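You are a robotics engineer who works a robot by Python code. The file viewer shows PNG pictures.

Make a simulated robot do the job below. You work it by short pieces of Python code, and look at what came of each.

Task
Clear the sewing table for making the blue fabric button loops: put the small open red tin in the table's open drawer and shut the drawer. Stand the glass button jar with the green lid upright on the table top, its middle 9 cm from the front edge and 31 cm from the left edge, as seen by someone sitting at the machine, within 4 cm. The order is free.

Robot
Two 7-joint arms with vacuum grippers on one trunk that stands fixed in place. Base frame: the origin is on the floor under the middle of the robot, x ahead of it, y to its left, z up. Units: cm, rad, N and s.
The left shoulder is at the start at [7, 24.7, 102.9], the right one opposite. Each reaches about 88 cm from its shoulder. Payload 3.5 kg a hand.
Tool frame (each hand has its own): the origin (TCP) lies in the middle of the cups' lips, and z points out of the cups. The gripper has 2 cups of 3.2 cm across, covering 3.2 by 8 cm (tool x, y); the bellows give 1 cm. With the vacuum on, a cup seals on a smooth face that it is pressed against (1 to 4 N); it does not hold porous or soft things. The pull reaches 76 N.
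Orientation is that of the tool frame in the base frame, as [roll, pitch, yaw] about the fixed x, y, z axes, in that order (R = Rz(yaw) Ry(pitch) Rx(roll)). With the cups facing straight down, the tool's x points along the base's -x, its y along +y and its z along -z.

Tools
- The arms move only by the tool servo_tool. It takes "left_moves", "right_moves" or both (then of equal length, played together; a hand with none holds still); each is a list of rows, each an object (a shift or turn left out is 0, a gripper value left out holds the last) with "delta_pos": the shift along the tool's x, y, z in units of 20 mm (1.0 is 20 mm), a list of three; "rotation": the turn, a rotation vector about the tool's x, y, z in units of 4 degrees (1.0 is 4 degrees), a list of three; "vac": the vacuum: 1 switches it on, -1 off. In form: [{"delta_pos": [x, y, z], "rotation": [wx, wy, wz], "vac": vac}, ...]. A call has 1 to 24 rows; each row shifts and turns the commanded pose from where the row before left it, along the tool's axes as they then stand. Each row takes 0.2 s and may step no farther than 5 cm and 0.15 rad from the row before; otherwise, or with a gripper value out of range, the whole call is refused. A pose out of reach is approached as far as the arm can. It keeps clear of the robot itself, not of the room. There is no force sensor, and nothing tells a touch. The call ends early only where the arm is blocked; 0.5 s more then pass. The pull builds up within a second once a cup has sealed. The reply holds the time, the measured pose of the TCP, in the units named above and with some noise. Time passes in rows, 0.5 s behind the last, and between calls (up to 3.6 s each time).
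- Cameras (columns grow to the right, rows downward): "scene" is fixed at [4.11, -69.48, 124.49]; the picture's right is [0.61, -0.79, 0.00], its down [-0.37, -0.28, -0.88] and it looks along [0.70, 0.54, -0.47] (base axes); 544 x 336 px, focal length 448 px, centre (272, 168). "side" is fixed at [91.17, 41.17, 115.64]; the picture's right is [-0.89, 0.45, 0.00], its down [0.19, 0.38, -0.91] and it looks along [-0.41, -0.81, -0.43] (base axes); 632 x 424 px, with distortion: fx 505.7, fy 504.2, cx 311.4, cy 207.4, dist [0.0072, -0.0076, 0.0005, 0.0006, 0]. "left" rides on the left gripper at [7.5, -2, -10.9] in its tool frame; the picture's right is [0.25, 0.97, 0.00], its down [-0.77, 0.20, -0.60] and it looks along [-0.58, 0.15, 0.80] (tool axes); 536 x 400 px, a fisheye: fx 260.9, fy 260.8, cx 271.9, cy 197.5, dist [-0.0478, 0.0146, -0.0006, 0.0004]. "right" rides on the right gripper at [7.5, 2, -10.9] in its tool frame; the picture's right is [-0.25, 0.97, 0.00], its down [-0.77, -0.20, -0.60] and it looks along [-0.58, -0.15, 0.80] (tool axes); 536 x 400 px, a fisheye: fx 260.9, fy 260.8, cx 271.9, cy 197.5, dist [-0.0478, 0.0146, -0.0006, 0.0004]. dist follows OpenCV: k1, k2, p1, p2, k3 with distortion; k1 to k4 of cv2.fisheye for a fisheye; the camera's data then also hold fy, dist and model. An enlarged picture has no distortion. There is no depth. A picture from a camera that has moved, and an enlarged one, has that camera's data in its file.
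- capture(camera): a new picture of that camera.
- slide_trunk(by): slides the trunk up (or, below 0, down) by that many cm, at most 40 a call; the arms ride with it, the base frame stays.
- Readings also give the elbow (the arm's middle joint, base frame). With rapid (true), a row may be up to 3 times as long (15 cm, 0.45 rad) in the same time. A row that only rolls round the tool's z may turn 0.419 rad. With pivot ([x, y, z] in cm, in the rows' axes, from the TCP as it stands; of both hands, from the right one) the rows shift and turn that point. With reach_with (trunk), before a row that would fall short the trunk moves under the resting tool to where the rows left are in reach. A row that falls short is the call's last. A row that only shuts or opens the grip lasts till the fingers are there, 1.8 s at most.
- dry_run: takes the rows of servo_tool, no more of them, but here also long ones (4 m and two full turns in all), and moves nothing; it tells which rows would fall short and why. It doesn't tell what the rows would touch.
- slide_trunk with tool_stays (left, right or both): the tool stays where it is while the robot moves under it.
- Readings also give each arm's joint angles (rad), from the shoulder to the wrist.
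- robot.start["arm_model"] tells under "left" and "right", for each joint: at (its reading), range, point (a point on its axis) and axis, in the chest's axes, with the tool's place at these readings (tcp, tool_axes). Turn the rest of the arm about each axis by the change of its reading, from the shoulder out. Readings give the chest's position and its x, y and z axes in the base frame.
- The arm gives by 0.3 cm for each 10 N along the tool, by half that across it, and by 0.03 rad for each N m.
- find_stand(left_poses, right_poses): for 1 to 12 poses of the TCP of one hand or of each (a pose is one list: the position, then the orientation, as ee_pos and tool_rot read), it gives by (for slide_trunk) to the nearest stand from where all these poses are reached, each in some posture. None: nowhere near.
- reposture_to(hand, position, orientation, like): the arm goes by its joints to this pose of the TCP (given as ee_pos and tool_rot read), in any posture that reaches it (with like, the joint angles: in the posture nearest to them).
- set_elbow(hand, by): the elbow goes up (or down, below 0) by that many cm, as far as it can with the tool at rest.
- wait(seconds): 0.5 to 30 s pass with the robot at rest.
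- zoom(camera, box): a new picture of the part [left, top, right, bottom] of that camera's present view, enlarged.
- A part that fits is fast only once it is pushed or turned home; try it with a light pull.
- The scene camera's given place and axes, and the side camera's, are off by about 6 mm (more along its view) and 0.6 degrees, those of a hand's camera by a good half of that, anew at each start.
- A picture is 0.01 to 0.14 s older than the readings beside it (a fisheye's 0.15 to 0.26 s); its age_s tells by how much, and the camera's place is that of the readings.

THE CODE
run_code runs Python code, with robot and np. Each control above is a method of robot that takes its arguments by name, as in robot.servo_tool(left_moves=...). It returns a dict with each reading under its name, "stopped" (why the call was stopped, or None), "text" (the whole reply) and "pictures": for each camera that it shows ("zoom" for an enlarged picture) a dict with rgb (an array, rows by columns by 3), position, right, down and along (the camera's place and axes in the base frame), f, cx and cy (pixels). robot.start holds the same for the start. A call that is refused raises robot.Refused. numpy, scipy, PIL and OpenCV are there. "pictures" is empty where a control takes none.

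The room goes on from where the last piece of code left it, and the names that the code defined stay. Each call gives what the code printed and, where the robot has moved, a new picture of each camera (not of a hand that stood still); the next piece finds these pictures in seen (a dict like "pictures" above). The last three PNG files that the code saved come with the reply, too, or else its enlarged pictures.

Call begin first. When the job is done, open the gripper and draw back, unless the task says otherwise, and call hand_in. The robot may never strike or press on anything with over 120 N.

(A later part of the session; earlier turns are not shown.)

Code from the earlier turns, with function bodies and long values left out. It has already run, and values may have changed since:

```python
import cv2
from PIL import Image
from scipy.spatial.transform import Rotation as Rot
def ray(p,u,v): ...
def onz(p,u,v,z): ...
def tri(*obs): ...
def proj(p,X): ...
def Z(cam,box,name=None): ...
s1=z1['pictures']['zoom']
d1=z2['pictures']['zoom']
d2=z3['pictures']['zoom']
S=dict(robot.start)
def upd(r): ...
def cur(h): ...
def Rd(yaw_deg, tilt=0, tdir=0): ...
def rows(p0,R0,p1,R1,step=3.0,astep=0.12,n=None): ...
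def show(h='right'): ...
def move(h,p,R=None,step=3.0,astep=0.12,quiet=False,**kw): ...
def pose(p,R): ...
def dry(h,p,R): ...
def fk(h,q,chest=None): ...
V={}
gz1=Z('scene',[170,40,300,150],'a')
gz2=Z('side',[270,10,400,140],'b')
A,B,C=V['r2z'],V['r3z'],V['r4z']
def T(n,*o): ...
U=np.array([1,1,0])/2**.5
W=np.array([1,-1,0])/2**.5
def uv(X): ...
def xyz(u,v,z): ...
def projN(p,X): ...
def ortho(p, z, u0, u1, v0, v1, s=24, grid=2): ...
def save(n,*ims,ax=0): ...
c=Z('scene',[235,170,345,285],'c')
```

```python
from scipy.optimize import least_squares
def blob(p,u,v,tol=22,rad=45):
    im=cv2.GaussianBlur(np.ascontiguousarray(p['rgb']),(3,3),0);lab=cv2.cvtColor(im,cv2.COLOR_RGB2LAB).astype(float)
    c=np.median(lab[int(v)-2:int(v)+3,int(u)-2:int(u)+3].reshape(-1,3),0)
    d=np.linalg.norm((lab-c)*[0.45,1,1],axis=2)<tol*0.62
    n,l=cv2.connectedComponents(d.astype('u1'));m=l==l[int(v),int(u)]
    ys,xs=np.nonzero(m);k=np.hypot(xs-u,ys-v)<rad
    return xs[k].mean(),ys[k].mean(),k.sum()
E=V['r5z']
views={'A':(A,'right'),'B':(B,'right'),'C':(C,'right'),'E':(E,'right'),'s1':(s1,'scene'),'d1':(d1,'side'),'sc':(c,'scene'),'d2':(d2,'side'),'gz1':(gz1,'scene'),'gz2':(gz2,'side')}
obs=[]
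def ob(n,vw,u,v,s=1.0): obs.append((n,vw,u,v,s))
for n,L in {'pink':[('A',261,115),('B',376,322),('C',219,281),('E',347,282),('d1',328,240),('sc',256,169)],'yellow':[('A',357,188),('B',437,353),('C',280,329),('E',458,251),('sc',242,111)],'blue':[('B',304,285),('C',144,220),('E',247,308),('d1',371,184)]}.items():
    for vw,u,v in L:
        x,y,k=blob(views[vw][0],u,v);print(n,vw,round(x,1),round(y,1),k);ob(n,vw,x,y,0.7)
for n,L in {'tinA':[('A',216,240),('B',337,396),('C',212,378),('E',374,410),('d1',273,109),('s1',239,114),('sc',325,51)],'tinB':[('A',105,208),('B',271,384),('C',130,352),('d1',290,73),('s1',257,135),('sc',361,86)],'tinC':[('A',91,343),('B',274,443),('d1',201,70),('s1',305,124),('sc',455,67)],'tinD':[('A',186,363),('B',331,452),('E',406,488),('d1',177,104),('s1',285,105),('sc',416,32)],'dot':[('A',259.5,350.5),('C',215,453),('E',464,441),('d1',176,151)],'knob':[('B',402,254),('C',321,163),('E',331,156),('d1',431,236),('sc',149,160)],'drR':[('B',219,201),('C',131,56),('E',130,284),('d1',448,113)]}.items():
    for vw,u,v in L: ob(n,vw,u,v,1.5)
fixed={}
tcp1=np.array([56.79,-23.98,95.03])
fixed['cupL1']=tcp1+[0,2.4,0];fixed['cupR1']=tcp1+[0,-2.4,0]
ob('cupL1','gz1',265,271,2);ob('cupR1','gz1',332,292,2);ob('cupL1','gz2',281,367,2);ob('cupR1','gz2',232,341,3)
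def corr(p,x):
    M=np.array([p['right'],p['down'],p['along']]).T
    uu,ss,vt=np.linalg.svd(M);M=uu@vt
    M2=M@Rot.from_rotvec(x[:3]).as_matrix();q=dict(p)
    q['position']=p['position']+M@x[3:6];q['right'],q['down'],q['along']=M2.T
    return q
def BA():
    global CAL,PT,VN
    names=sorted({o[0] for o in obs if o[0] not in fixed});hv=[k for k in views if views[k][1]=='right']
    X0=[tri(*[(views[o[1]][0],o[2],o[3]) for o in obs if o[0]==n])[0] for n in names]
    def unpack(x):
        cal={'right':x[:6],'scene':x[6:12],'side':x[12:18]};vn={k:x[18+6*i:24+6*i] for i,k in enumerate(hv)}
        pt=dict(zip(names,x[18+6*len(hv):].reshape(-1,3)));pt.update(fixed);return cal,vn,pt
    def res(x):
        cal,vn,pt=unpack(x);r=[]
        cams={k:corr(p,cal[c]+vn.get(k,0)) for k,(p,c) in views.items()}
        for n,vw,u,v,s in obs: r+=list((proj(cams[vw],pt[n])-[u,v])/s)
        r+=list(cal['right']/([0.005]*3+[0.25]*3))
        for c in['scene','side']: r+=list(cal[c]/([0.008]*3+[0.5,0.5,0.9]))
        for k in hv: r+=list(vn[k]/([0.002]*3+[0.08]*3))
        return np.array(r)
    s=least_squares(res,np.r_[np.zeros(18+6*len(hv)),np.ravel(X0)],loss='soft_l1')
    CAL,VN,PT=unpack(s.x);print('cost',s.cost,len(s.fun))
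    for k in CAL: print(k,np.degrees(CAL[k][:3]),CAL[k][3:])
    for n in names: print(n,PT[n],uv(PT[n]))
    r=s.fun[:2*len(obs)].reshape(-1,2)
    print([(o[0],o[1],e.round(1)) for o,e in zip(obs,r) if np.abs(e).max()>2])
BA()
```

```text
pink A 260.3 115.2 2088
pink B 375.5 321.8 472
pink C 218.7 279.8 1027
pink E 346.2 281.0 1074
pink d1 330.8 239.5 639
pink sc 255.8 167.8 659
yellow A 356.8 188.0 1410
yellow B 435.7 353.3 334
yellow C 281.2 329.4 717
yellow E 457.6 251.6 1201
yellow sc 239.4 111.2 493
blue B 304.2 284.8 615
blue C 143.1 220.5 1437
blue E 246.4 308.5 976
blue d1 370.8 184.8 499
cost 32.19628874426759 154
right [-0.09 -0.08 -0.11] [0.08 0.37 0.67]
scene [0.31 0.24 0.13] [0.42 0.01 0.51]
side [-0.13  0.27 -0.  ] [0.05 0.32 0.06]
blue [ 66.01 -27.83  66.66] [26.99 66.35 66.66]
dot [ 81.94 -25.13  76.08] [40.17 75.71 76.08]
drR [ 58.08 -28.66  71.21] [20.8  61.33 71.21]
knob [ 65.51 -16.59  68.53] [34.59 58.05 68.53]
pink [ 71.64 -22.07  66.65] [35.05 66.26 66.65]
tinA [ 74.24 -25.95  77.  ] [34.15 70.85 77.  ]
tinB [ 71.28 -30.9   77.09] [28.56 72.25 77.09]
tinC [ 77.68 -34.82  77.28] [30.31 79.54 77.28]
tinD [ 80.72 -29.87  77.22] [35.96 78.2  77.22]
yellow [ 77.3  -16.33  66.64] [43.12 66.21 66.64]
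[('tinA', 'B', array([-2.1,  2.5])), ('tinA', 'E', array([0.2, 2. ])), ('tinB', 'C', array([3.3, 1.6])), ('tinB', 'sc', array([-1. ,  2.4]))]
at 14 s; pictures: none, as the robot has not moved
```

```python
print(E['along'],V['r5']['along'],E['f'],E['cx'],E['cy'])
def cupov(p,h='right',cal=None,col=(255,255,0),im=None,dz=0):
    q=corr(p,cal) if cal is not None else p
    # tool pose from the nominal camera pose
    sg=1 if h=='right' else -1
    p0,R0=cur(h)
    im=np.ascontiguousarray(p['rgb']).copy() if im is None else im
    for s in(-2.4,2.4):
        for t in np.linspace(0,6.283,48):
            x=proj(q,p0+R0.apply([1.6*np.cos(t),s+1.6*np.sin(t),dz]));cv2.circle(im,(int(round(x[0])),int(round(x[1]))),1,col,-1)
    return im
cz=Z('right',[185,125,365,250])
print(cz['f'],cz['cx'],cz['cy'],cz['along'])
im=cupov(cz);im=cupov(cz,cal=CAL['right'],col=(255,0,255),im=im);save('a',cv2.resize(im,None,fx=1.6,fy=1.6))
sz=Z('side',[215,130,335,230]);im=cupov(sz);im=cupov(sz,cal=CAL['side'],col=(255,0,255),im=im);save('b',im)
sz2=Z('scene',[215,100,335,200]);im=cupov(sz2);im=cupov(sz2,cal=CAL['scene'],col=(255,0,255),im=im);save('c',im)
```

```text
[ 0.3  -0.52 -0.8 ] [ 0.3  -0.52 -0.8 ] 332.4 260.0 401.9
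717.5 257.6 298.9 [ 0.3  -0.52 -0.8 ]
at 14 s; pictures: a.png, b.png, c.png
```

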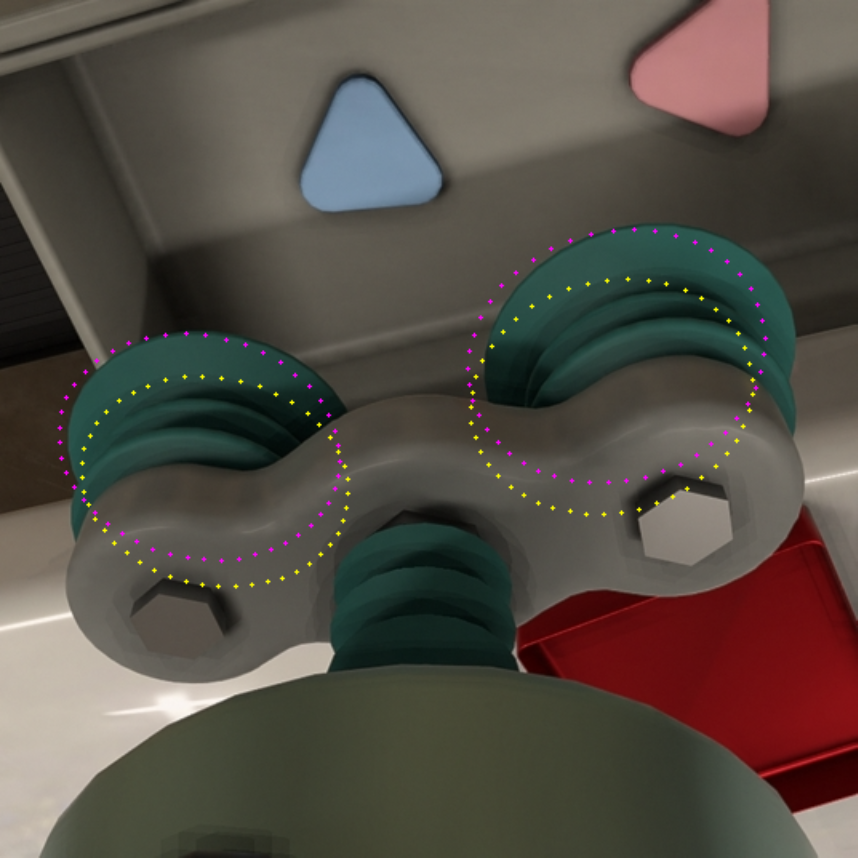

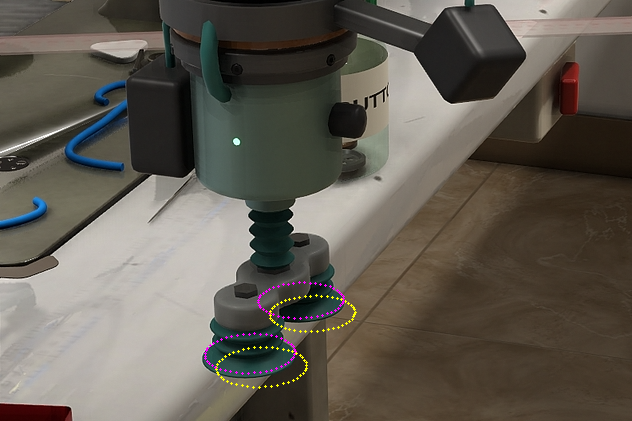

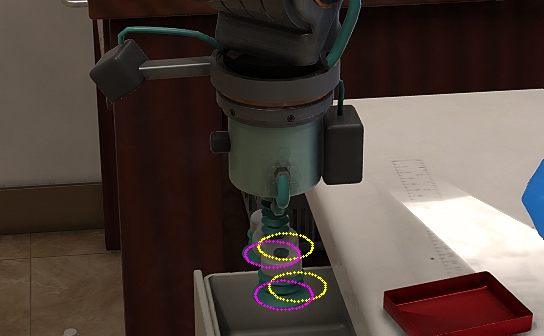

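```python
lipR=np.array([(487,380),(520,290),(580,243),(660,225),(740,245),(785,295),(795,350)])/1.6
lipL=np.array([(69,430),(90,375),(140,340),(200,332),(270,350),(320,385)])/1.6
czt=dict(cz);czt['position']=np.array([7.5,2,-10.93]);czt['right']=np.array([-0.2532,0.9674,0]);czt['down']=np.array([-0.7706,-0.2017,-0.6046]);czt['along']=np.array([-0.5849,-0.1531,0.7965])
def lipres(cal):
    q=corr(czt,cal);r=[]
    for L,s in((lipR,2.4),(lipL,-2.4)):
        for u,v in L: r.append((np.linalg.norm(onz(q,u,v,-0.03)[:2]-[0,s])-1.6)/0.06)
    return r
views['sz']=(sz,'side');views['sz2']=(sz2,'scene')
p0,R0=cur('right');fixed['cupL5']=p0+R0.apply([0,2.4,0]);fixed['cupR5']=p0+R0.apply([0,-2.4,0])
ob('cupL5','sz',248,359,2);ob('cupR5','sz2',283,295,2)
def BA():
    global CAL,PT,VN
    names=sorted({o[0] for o in obs if o[0] not in fixed});hv=[k for k in views if views[k][1]=='right']
    X0=[tri(*[(views[o[1]][0],o[2],o[3]) for o in obs if o[0]==n])[0] for n in names]
    def unpack(x):
        cal={'right':x[:6],'scene':x[6:12],'side':x[12:18]};vn={k:x[18+6*i:24+6*i] for i,k in enumerate(hv)}
        pt=dict(zip(names,x[18+6*len(hv):].reshape(-1,3)));pt.update(fixed);return cal,vn,pt
    def res(x):
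        cal,vn,pt=unpack(x);r=[]
        cams={k:corr(p,cal[c]+vn.get(k,0)) for k,(p,c) in views.items()}
        for n,vw,u,v,s in obs: r+=list((proj(cams[vw],pt[n])-[u,v])/s)
        r+=list(cal['right']/([0.005]*3+[0.25,0.25,0.5]))
        for c in['scene','side']: r+=list(cal[c]/([0.008]*3+[0.5,0.5,0.9]))
        for k in hv: r+=list(vn[k]/([0.002]*3+[0.08]*3))
        r+=lipres(cal['right'])
        return np.array(r)
    s=least_squares(res,np.r_[np.zeros(18+6*len(hv)),np.ravel(X0)],loss='soft_l1')
    CAL,VN,PT=unpack(s.x);print('cost',s.cost,len(s.fun),np.array(lipres(CAL['right']))*0.06)
    for k in CAL: print(k,np.degrees(CAL[k][:3]),CAL[k][3:])
    for n in names: print(n,PT[n],uv(PT[n]))
BA()
def cv_(k): return corr(views[k][0],CAL[views[k][1]]+VN.get(k,0))
save('a',ortho(cv_('E'),66.1,16,52,56,74),ortho(cv_('C'),66.1,16,52,56,74))
save('b',ortho(cv_('E'),71.2,16,52,56,74),ortho(cv_('C'),71.2,16,52,56,74))
save('c',ortho(cv_('A'),77.2,26,50,66,84,s=32))
```

```text
cost 34.38273691202383 171 [ 0.01 -0.02 -0.01 -0.01  0.02  0.02  0.04 -0.    0.01  0.03  0.01 -0.02 -0.03]
right [-0.05 -0.07 -0.06] [-0.1   0.31  0.82]
scene [0.21 0.34 0.15] [ 0.3  -0.12  0.67]
side [-0.18  0.24  0.01] [0.09 0.14 0.57]
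blue [ 65.91 -27.93  66.78] [26.85 66.36 66.78]
dot [ 81.73 -25.28  76.12] [39.92 75.67 76.12]
drR [ 58.05 -28.77  71.29] [20.71 61.39 71.29]
knob [ 65.42 -16.77  68.64] [34.4  58.11 68.64]
pink [ 71.5  -22.22  66.76] [34.85 66.27 66.76]
tinA [ 74.09 -26.1   77.06] [33.94 70.84 77.06]
tinB [ 71.16 -30.98  77.16] [28.41 72.22 77.16]
tinC [ 77.51 -34.89  77.34] [30.14 79.48 77.34]
tinD [ 80.52 -29.99  77.27] [35.73 78.14 77.27]
yellow [ 77.12 -16.53  66.76] [42.85 66.22 66.76]
at 14 s; pictures: a.png, b.png, c.png
```

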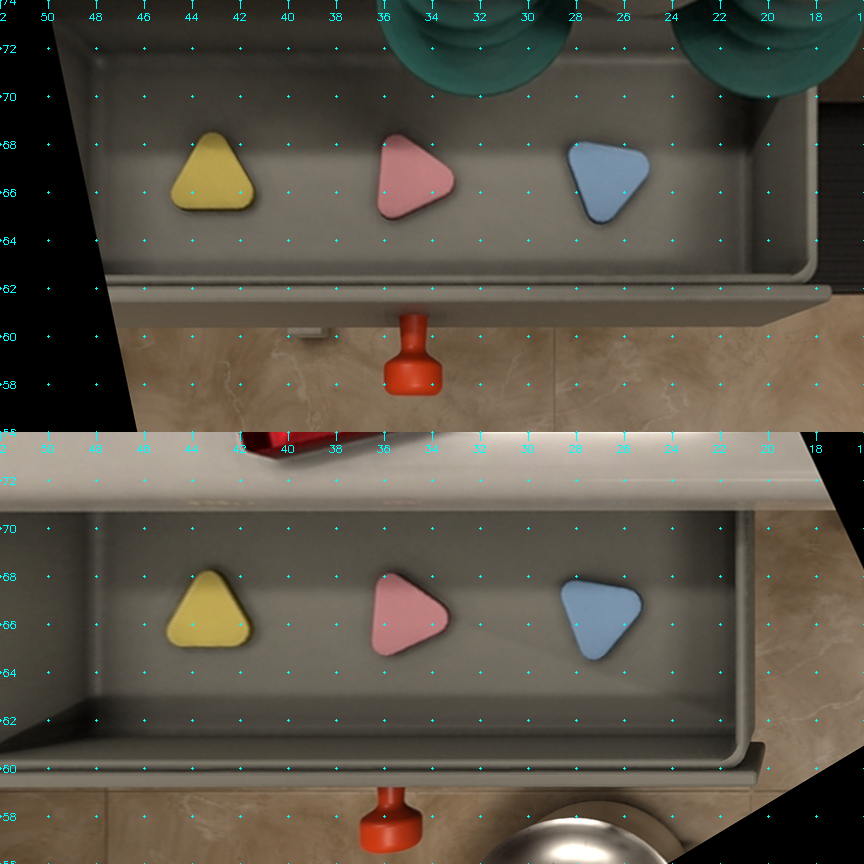

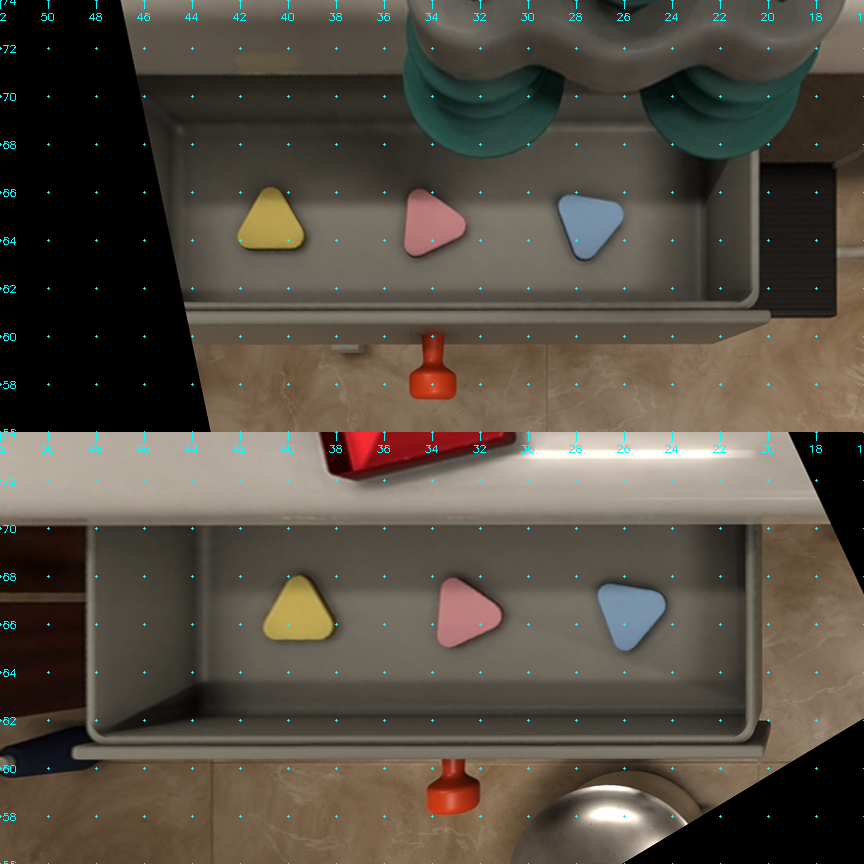

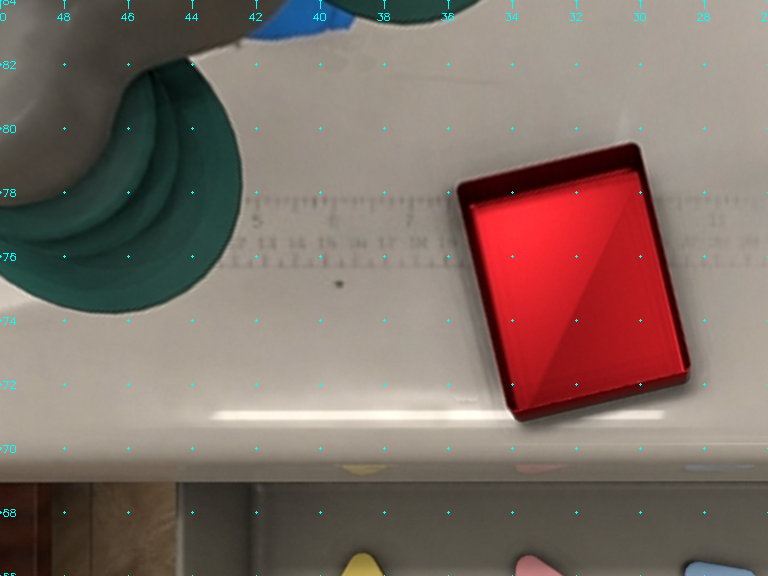

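```python
def avg(h='right',n=4):
    ps=[];rs=[]
    for i in range(n):
        r=robot.capture(camera='side')
        if h+'_ee_pos' not in r: r=robot.wait(seconds=0.5)
        upd(r);ps.append(r[h+'_ee_pos']);rs.append(Rot.from_euler('xyz',r[h+'_tool_rot']).as_quat())
    S[h+'_ee_pos']=[round(float(x),2) for x in np.mean(ps,0)];S[h+'_tool_rot']=[round(float(x),4) for x in Rot.from_quat(rs).mean().as_euler('xyz')]
    return np.mean(ps,0)
print(robot.capture(camera='side').keys())
print(uv(avg()))
r=move('right',xyz(29.25,64.3,73),Rd(-45),step=2);print(uv(avg()))
r=move('right',xyz(29.25,64.3,68.5),Rd(-45),step=1);print(uv(avg()))
a=Z('scene',[225,150,345,270],'a');b=Z('side',[190,200,330,330],'b');c=Z('right',[170,90,380,250],'c')
```

```text
dict_keys(['stopped', 'text', 'taken', 'pictures'])
[28.74 63.53 82.05]
17.4 right [66.34, -24.48, 73.13] [-3.139, 0.0, 2.359] q [2.131, -0.014, -0.023, 1.267, -0.037, -0.864, 0.81] elb [38.95, -24.17, 111.08] chest [-0.08, -0.15, 95.06] stopped None
[29.58 64.19 73.1 ]
20.9 right [66.12, -24.95, 68.43] [-3.139, 0.0, 2.359] q [2.046, -0.007, -0.024, 1.251, -0.033, -0.794, 0.799] elb [40.24, -24.51, 108.25] chest [-0.1, -0.14, 95.06] stopped None
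[29.14 64.39 68.43]
at 23 s; pictures: scene, right, side, a.png, b.png, c.png
```

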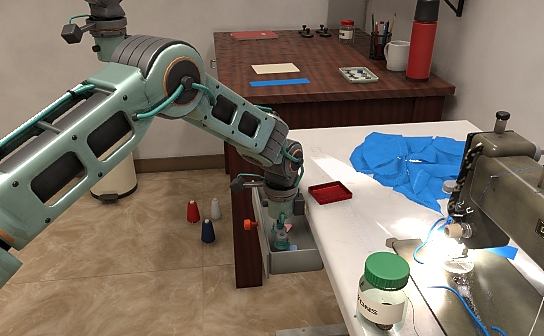

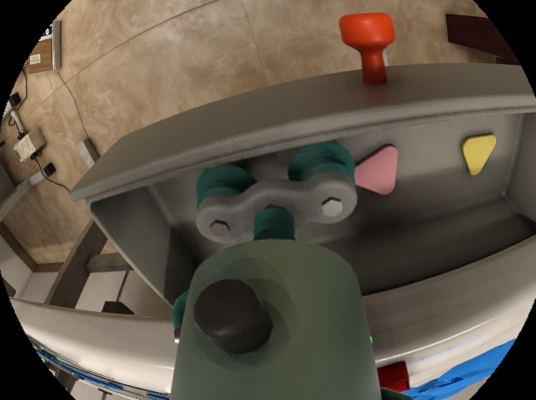

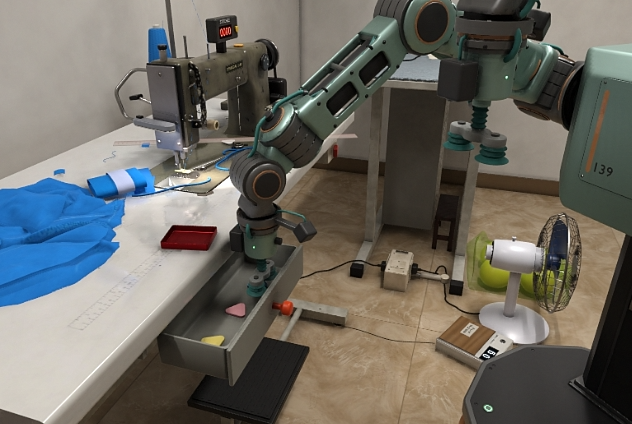

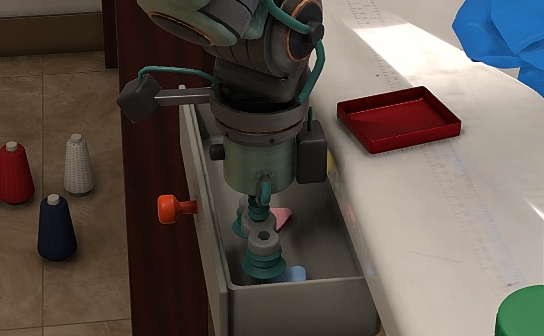

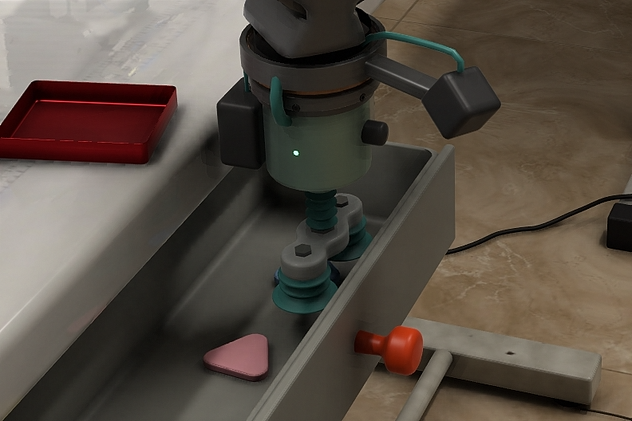

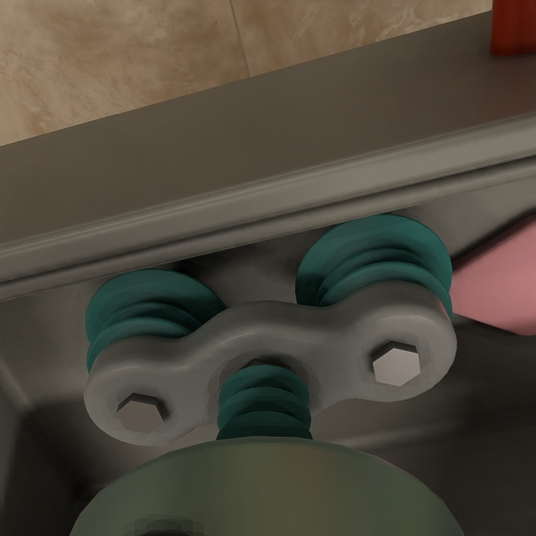

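```python
cC=cv_('C');o=uv(cC['position']);print('camC',o,[ (z,round(70.2+(o[1]-70.2)*(z-71.2)/(o[2]-71.2),2)) for z in (73,74,75)])
def rel(h,d,n=None,step=0.5,**kw):
    p0,R0=cur(h);rs=rows(p0,R0,p0+np.array(d),R0,step,0.1,n)
    r=upd(robot.servo_tool(**{h+'_moves':rs},**kw))
    if r['stopped']: print('STOP',r['stopped'])
    return r
a0=Z('scene',[260,220,330,275]);b0=Z('side',[215,255,295,325])
r=rel('right',xyz(0.1,0.1,-1.9));print(uv(avg()),S['right_tool_rot'])
a=Z('scene',[260,220,330,275]);b=Z('side',[215,255,295,325])
save('a',a0['rgb'],a['rgb']);save('b',b0['rgb'],b['rgb'])
```

```text
camC [18.6  66.94 99.71] [(73, np.float64(69.99)), (74, np.float64(69.88)), (75, np.float64(69.77))]
[29.18 64.38 66.64] [-3.139, 0.002, 2.359]
at 26 s; pictures: scene, right, side, a.png, b.png
```

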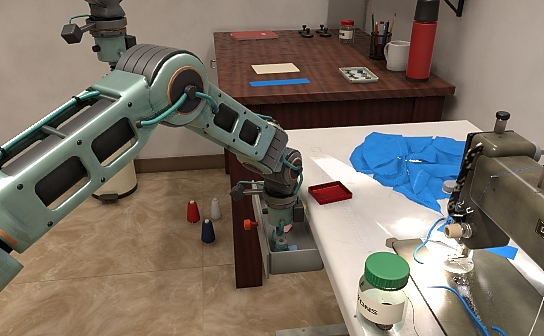

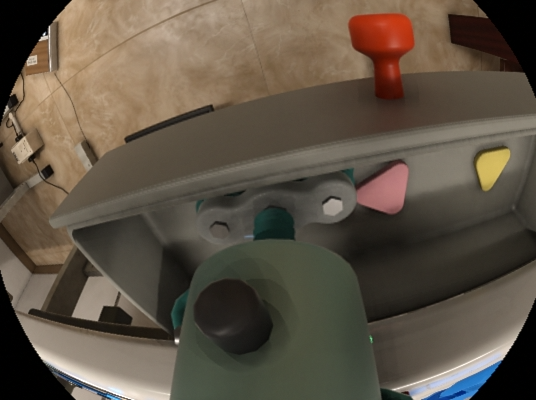

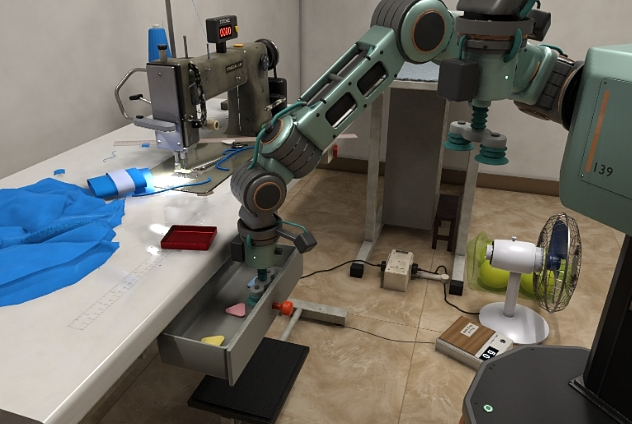

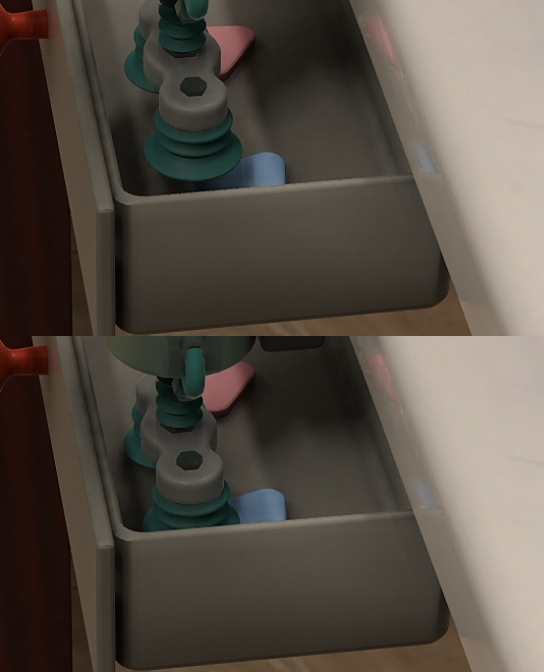

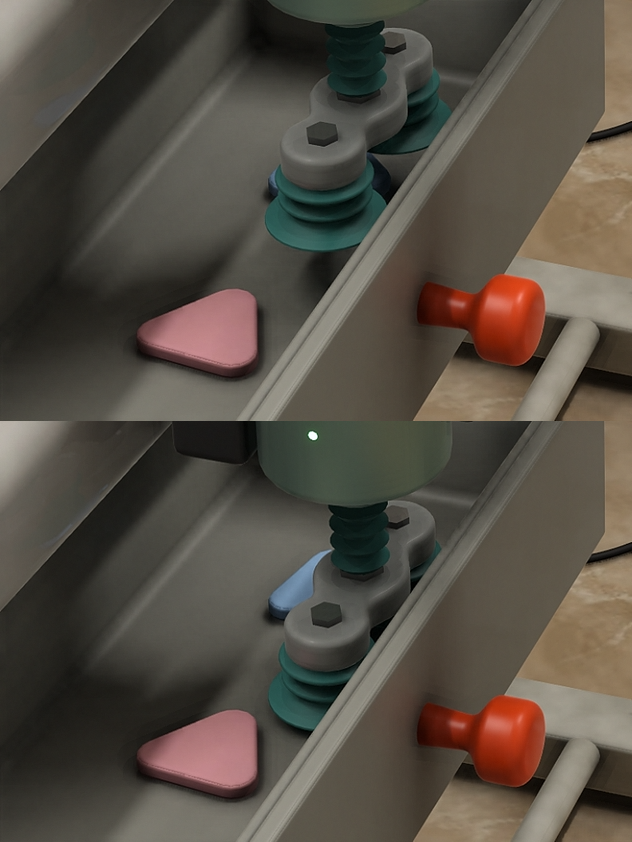

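```python
def barshift(p=None,show_=None):
    p=p or Z('right',[185,125,365,250])
    g0=cv2.cvtColor(cz['rgb'],cv2.COLOR_RGB2GRAY).astype('f4');g1=cv2.cvtColor(p['rgb'],cv2.COLOR_RGB2GRAY).astype('f4')
    def ed(g):
        g=np.log(cv2.GaussianBlur(g,(0,0),1.0)+10);e=np.hypot(cv2.Sobel(g,cv2.CV_32F,1,0),cv2.Sobel(g,cv2.CV_32F,0,1));return np.minimum(e,0.5)
    e0,e1=ed(g0),ed(g1);out=[]
    for (x,y) in((112,386),(428,327)):
        t=e0[y-38:y+38,x-40:x+40];x0=max(0,x-90);y0=y-80
        m=cv2.matchTemplate(e1[y0:y+130,x0:x+100],t,cv2.TM_CCOEFF_NORMED);_,s,_,l=cv2.minMaxLoc(m)
        out.append((l[0]+x0+40-x,l[1]+y0+38-y,round(s,2)))
    if show_: save(show_,cz['rgb'],p['rgb'],ax=1)
    return out
qq=corr(czt,CAL['right']);print('per 0.5cm',[proj(qq,[0,s,-3.7])-proj(qq,[0,s,-3.2]) for s in(-2.4,2.4)],[proj(qq,[0,s,-3.2]) for s in(-2.4,2.4)])
print(barshift())
r=rel('right',[0,0,-0.3]);print(uv(avg()),S['right_tool_rot'])
print(barshift(show_='c'))
a=Z('scene',[260,220,330,275]);b=Z('side',[215,255,295,325])
save('a',a0['rgb'],a['rgb']);save('b',b0['rgb'],b['rgb'])
```

```text
per 0.5cm [array([-6.23, 26.29]), array([ 7.58, 25.71])] [array([102.55, 414.32]), array([435.5 , 351.71])]
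[(0, 3, 0.87), (1, -3, 0.96)]
[29.28 64.45 66.23] [-3.139, 0.002, 2.359]
[(-1, 17, 0.8), (5, 2, 0.89)]
at 30 s; pictures: scene, right, side, c.png, a.png, b.png
```

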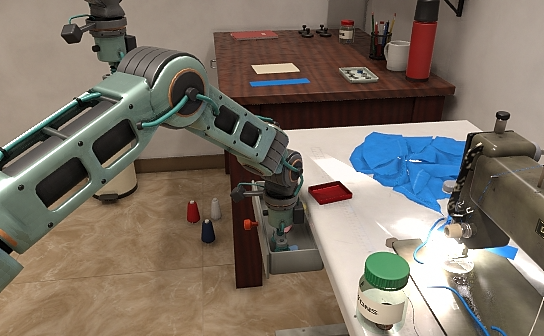

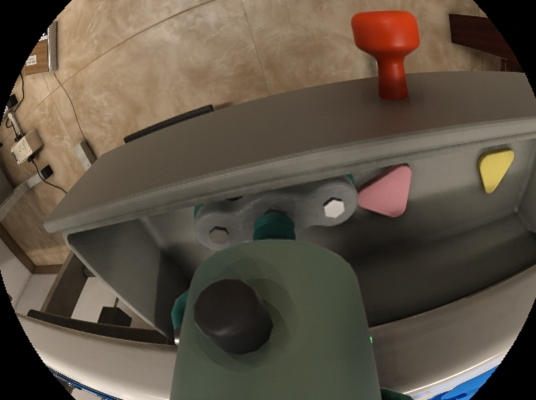

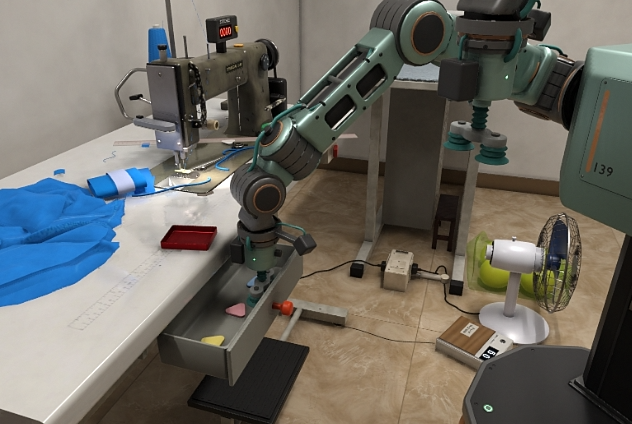

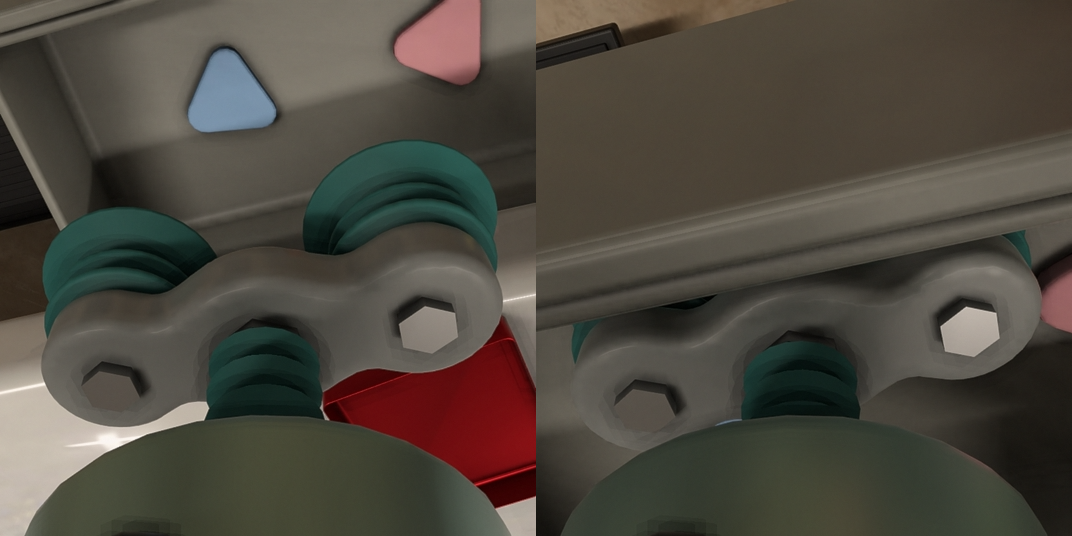

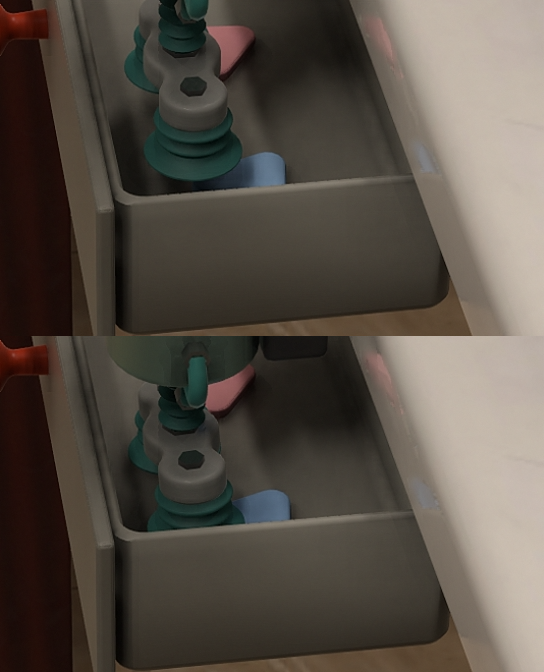

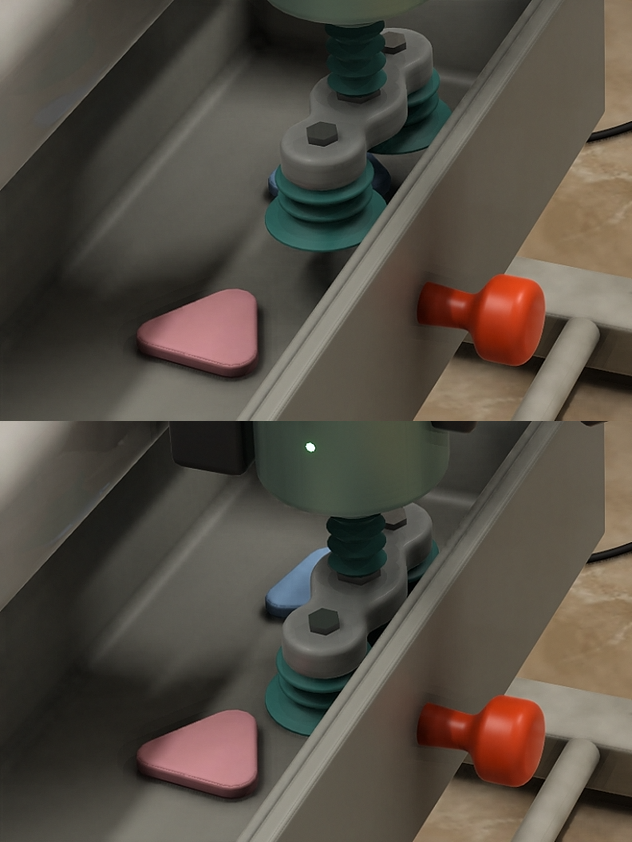

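```python
r=rel('right',xyz(-1.2,0,0.08),step=0.15);print(uv(avg()),S['right_tool_rot'])
print(barshift())
b=Z('side',[215,255,295,325]);c=Z('right',[170,150,380,300],'c')
save('b',b0['rgb'],b['rgb'])
```

```text
[27.92 64.55 66.22] [-3.139, 0.002, 2.359]
[(-3, 10, 0.84), (4, 1, 0.8)]
at 34 s; pictures: scene, right, side, c.png, b.png
```

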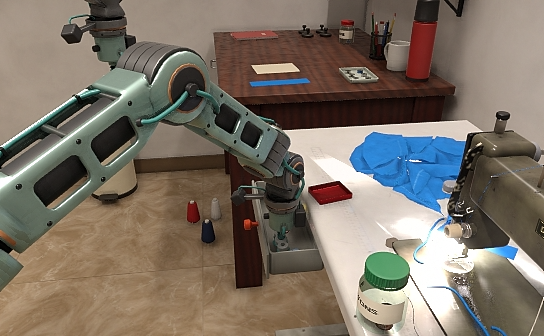

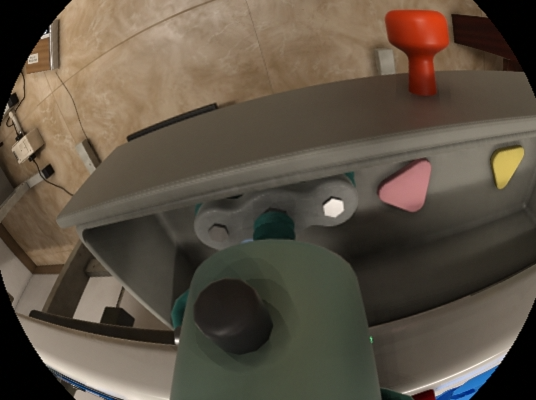

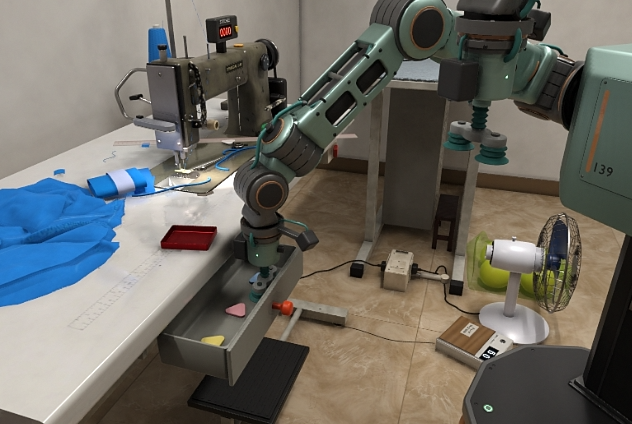

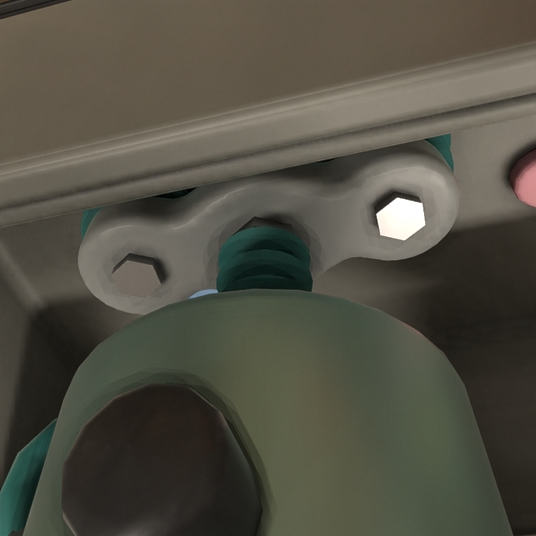

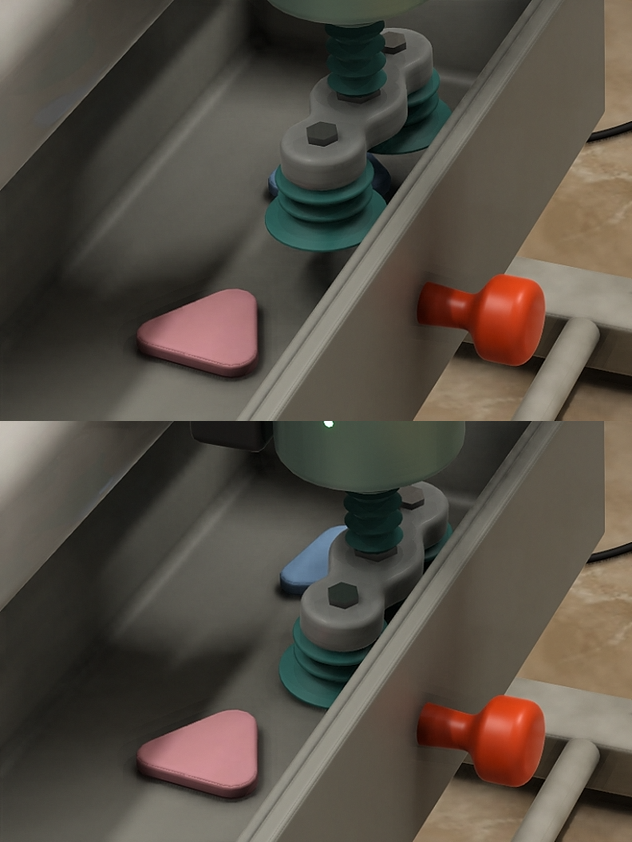

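```python
r=rel('right',xyz(-1.6,-0.1,0.0),step=0.15);print(uv(avg()),S['right_tool_rot'])
print(barshift())
r=rel('right',[0,0,2.5],step=0.4)
r=move('right',xyz(31,64.0,80),Rd(-45),step=2)
avg()
def HZ(box,name=None):
    p=corr(Z('right',box,name),CAL['right']);return p
p=HZ([130,20,420,240])
save('a',ortho(cv_('E'),66.7,16,52,56,74),ortho(p,66.7,16,52,56,74))
```

```text
[26.38 64.26 66.23] [-3.139, 0.002, 2.359]
[(-3, 11, 0.83), (4, 1, 0.81)]
42.3 right [67.31, -23.46, 80.15] [-3.14, -0.006, 2.362] q [2.22, -0.016, 0.009, 1.206, -0.014, -1.018, 0.812] elb [37.32, -24.08, 113.94] chest [-0.09, -0.14, 95.06] stopped None
at 44 s; pictures: scene, right, side, a.png
```

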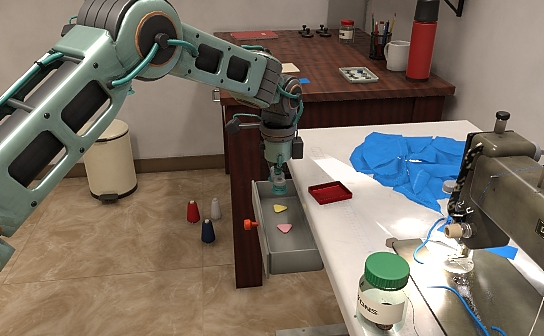

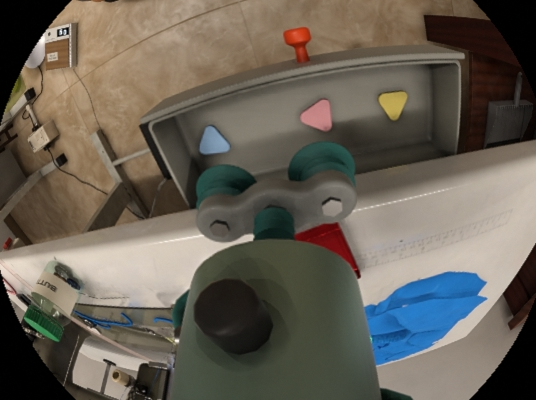

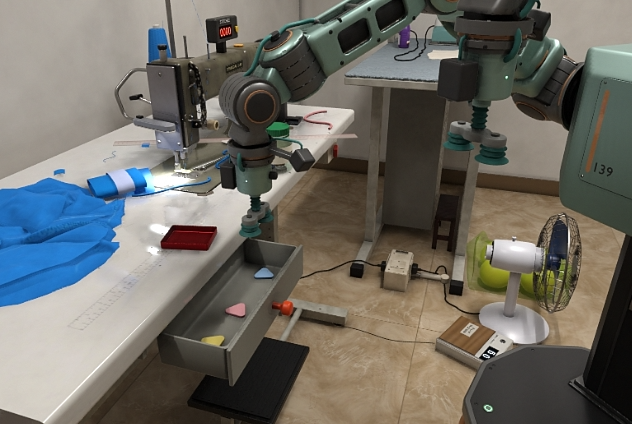

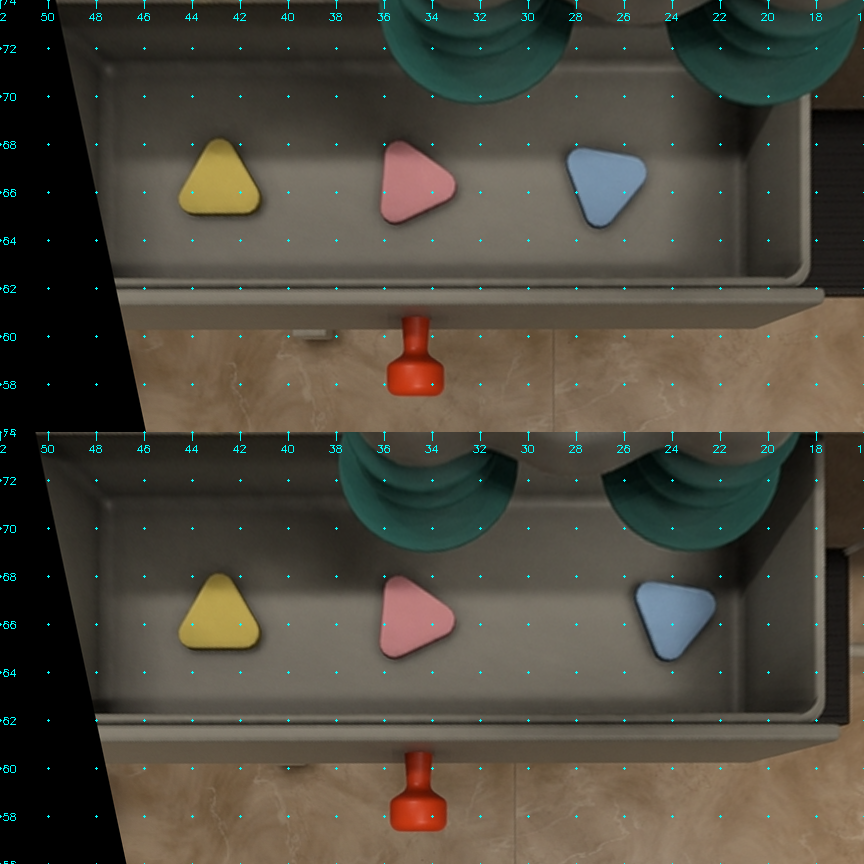

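```python
def goto(p,R,step=1.5,tol=0.12,h='right',it=2):
    move(h,p,R,step=step,quiet=True);e=avg(h,3)-p
    for i in range(it):
        if np.linalg.norm(e)<tol:break
        move(h,p,R,step=0.5,quiet=True);e=avg(h,3)-p
    print('at',uv(cur(h)[0]),cur(h)[0],S[h+'_tool_rot'],'err',e)
goto(xyz(32.8,64.3,73),Rd(-45))
goto(xyz(32.8,64.45,68),Rd(-45),step=0.8)
r=rel('right',[0,0,66.3-cur('right')[0][2]],step=0.3);print(uv(avg()),barshift())
b0=Z('scene',[255,200,325,265])
r=rel('right',xyz(1.3,0,0),step=0.15);print(uv(avg()),barshift())
b=Z('scene',[255,200,325,265]);save('b',b0['rgb'],b['rgb']);c=Z('side',[205,270,285,340],'c')
```

```text
at [32.82 64.19 72.98] [ 68.6  -22.18  72.98] [-3.1397, 0.0, 2.35] err [-0.06  0.09 -0.02]
at [32.69 64.51 67.93] [ 68.73 -22.5   67.93] [3.14, -0.006, 2.356] err [-0.04 -0.12 -0.07]
[32.53 64.35 66.35] [(-5, -1, 0.87), (0, 15, 0.8)]
[33.84 64.51 66.35] [(-5, -2, 0.86), (0, 13, 0.79)]
at 65 s; pictures: scene, right, side, b.png, c.png
```

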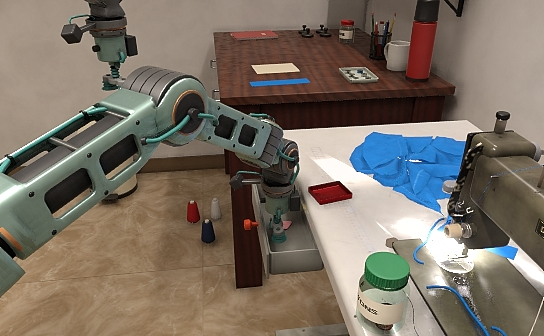

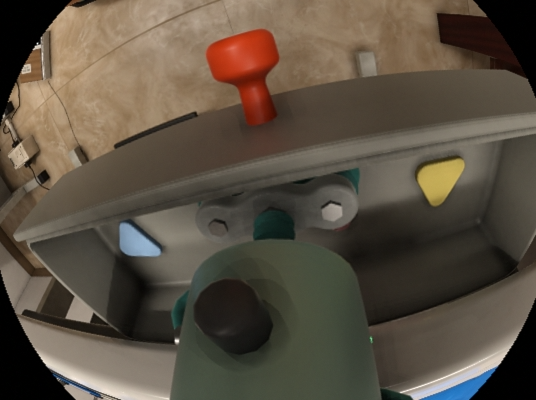

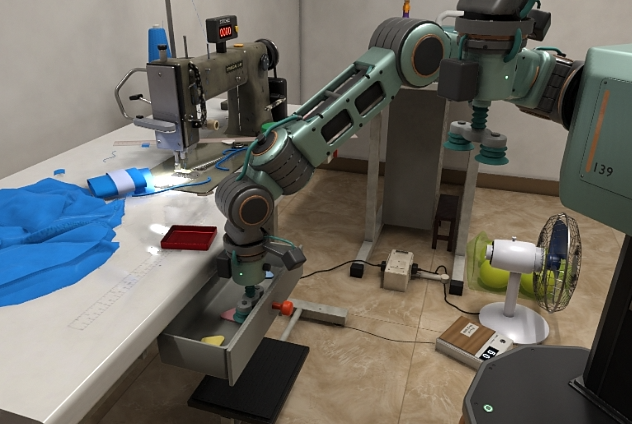

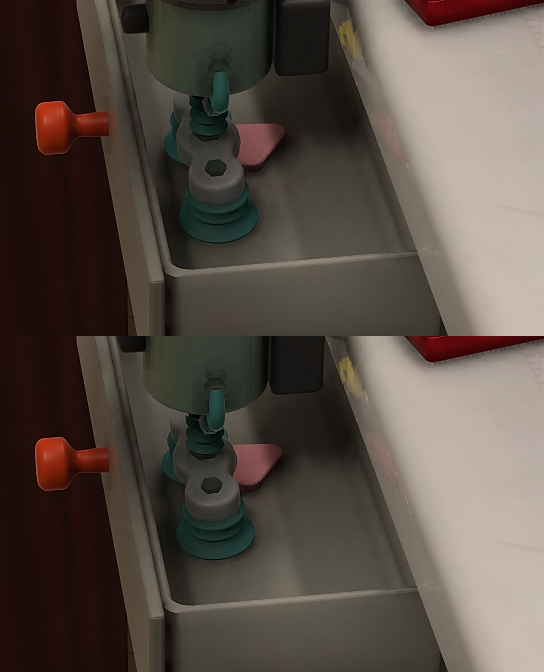

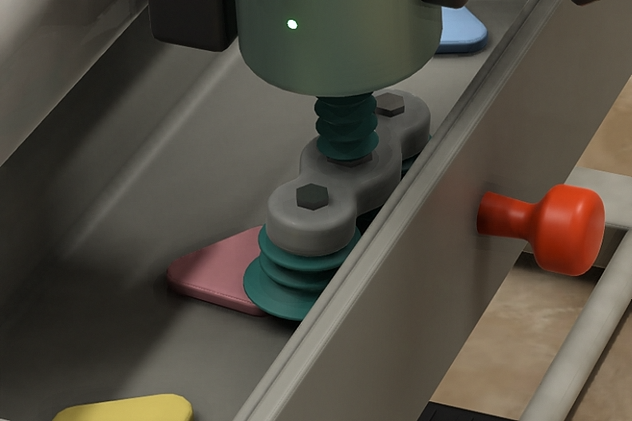

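```python
r=rel('right',xyz(2.0,-0.05,0),step=0.15);print(uv(avg()),barshift())
r=rel('right',[0,0,2.5],step=0.4)
r=move('right',xyz(31,64.0,80),Rd(-45),step=2)
avg()
p=HZ([130,20,420,240])
save('a',ortho(cv_('E'),66.7,16,52,56,74),ortho(p,66.7,16,52,56,74))
```

```text
[35.84 64.52 66.32] [(-6, -2, 0.85), (0, 13, 0.78)]
74.0 right [67.02, -23.28, 79.94] [3.139, 0.001, 2.353] q [2.231, -0.012, 0.028, 1.23, 0.024, -0.997, 0.794] elb [37.07, -23.92, 114.56] chest [-0.12, -0.12, 95.06] stopped None
at 76 s; pictures: scene, right, side, a.png
```

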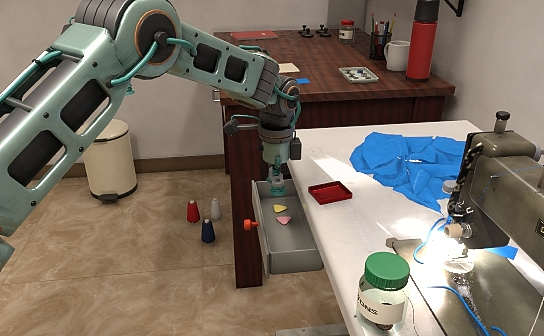

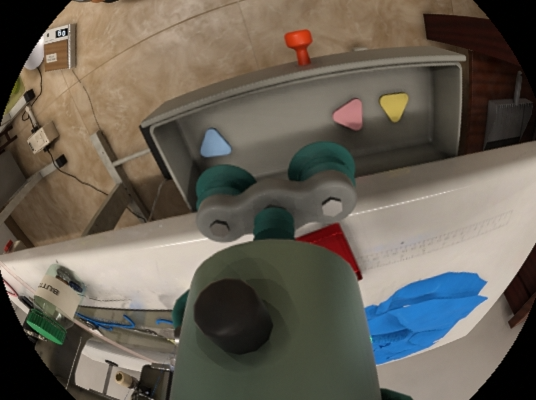

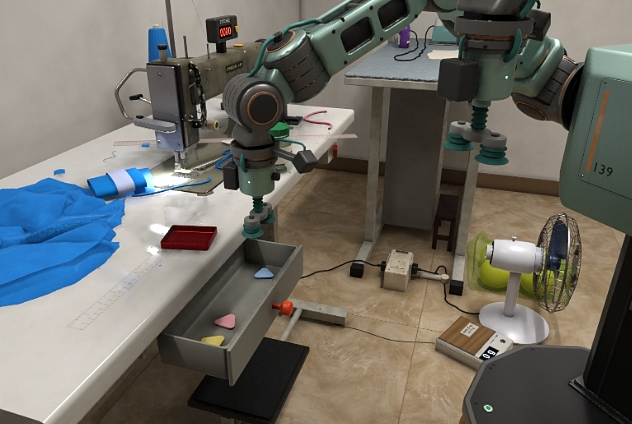

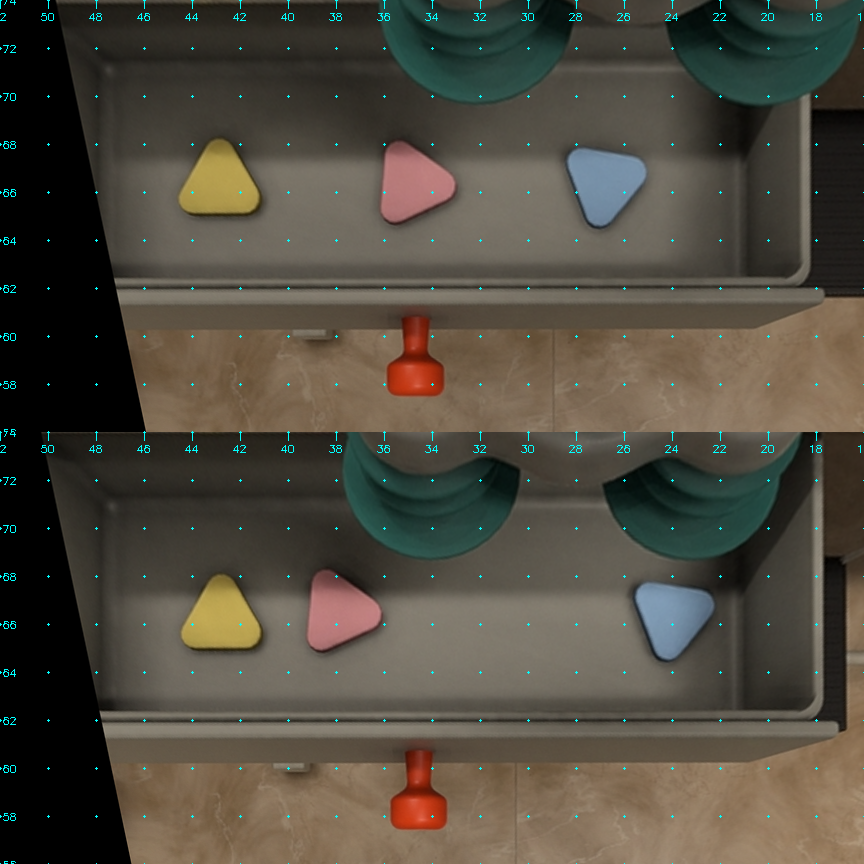

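```python
Rt=Rd(58.6)
r=move('right',[67,-24,85],Rd(-45))
r=move('right',[72.25,-29.14,84],Rt,astep=0.14)
goto(np.array([72.25,-29.14,79.5]),Rt,step=1)
p=HZ([130,60,420,280],'a')
def mark(im,pts,u1,v1,s,r=1.6,col=(255,255,0)):
    for X in pts:
        q=uv(X);cv2.circle(im,(int((u1-q[0])*s),int((v1-q[1])*s)),int(r*s),col,1)
    return im
def cups(h='right'):
    p0,R0=cur(h);return [p0+R0.apply([0,s,0]) for s in(-2.4,2.4)]
save('b',mark(ortho(p,77.2,24,42,66,82,s=32),cups(),42,82,32))
c=Z('side',[140,170,260,270],'c')
```

```text
76.9 right [66.76, -24.03, 85.14] [3.139, 0.0, 2.355] q [2.304, -0.002, 0.021, 1.204, 0.026, -1.096, 0.78] elb [35.5, -24.68, 116.53] chest [-0.11, -0.14, 95.06] stopped None
80.0 right [72.46, -29.11, 83.75] [-3.139, -0.002, -2.123] q [1.983, 0.086, -0.22, 0.6, -0.73, -1.325, -0.469] elb [40.82, -28.27, 106.6] chest [-0.11, -0.13, 95.03] stopped None
at [30.46 71.71 79.51] [ 72.25 -29.17  79.51] [-3.137, 0.007, -2.123] err [ 0.   -0.03  0.01]
at 85 s; pictures: scene, right, side, a.png, b.png, c.png
```

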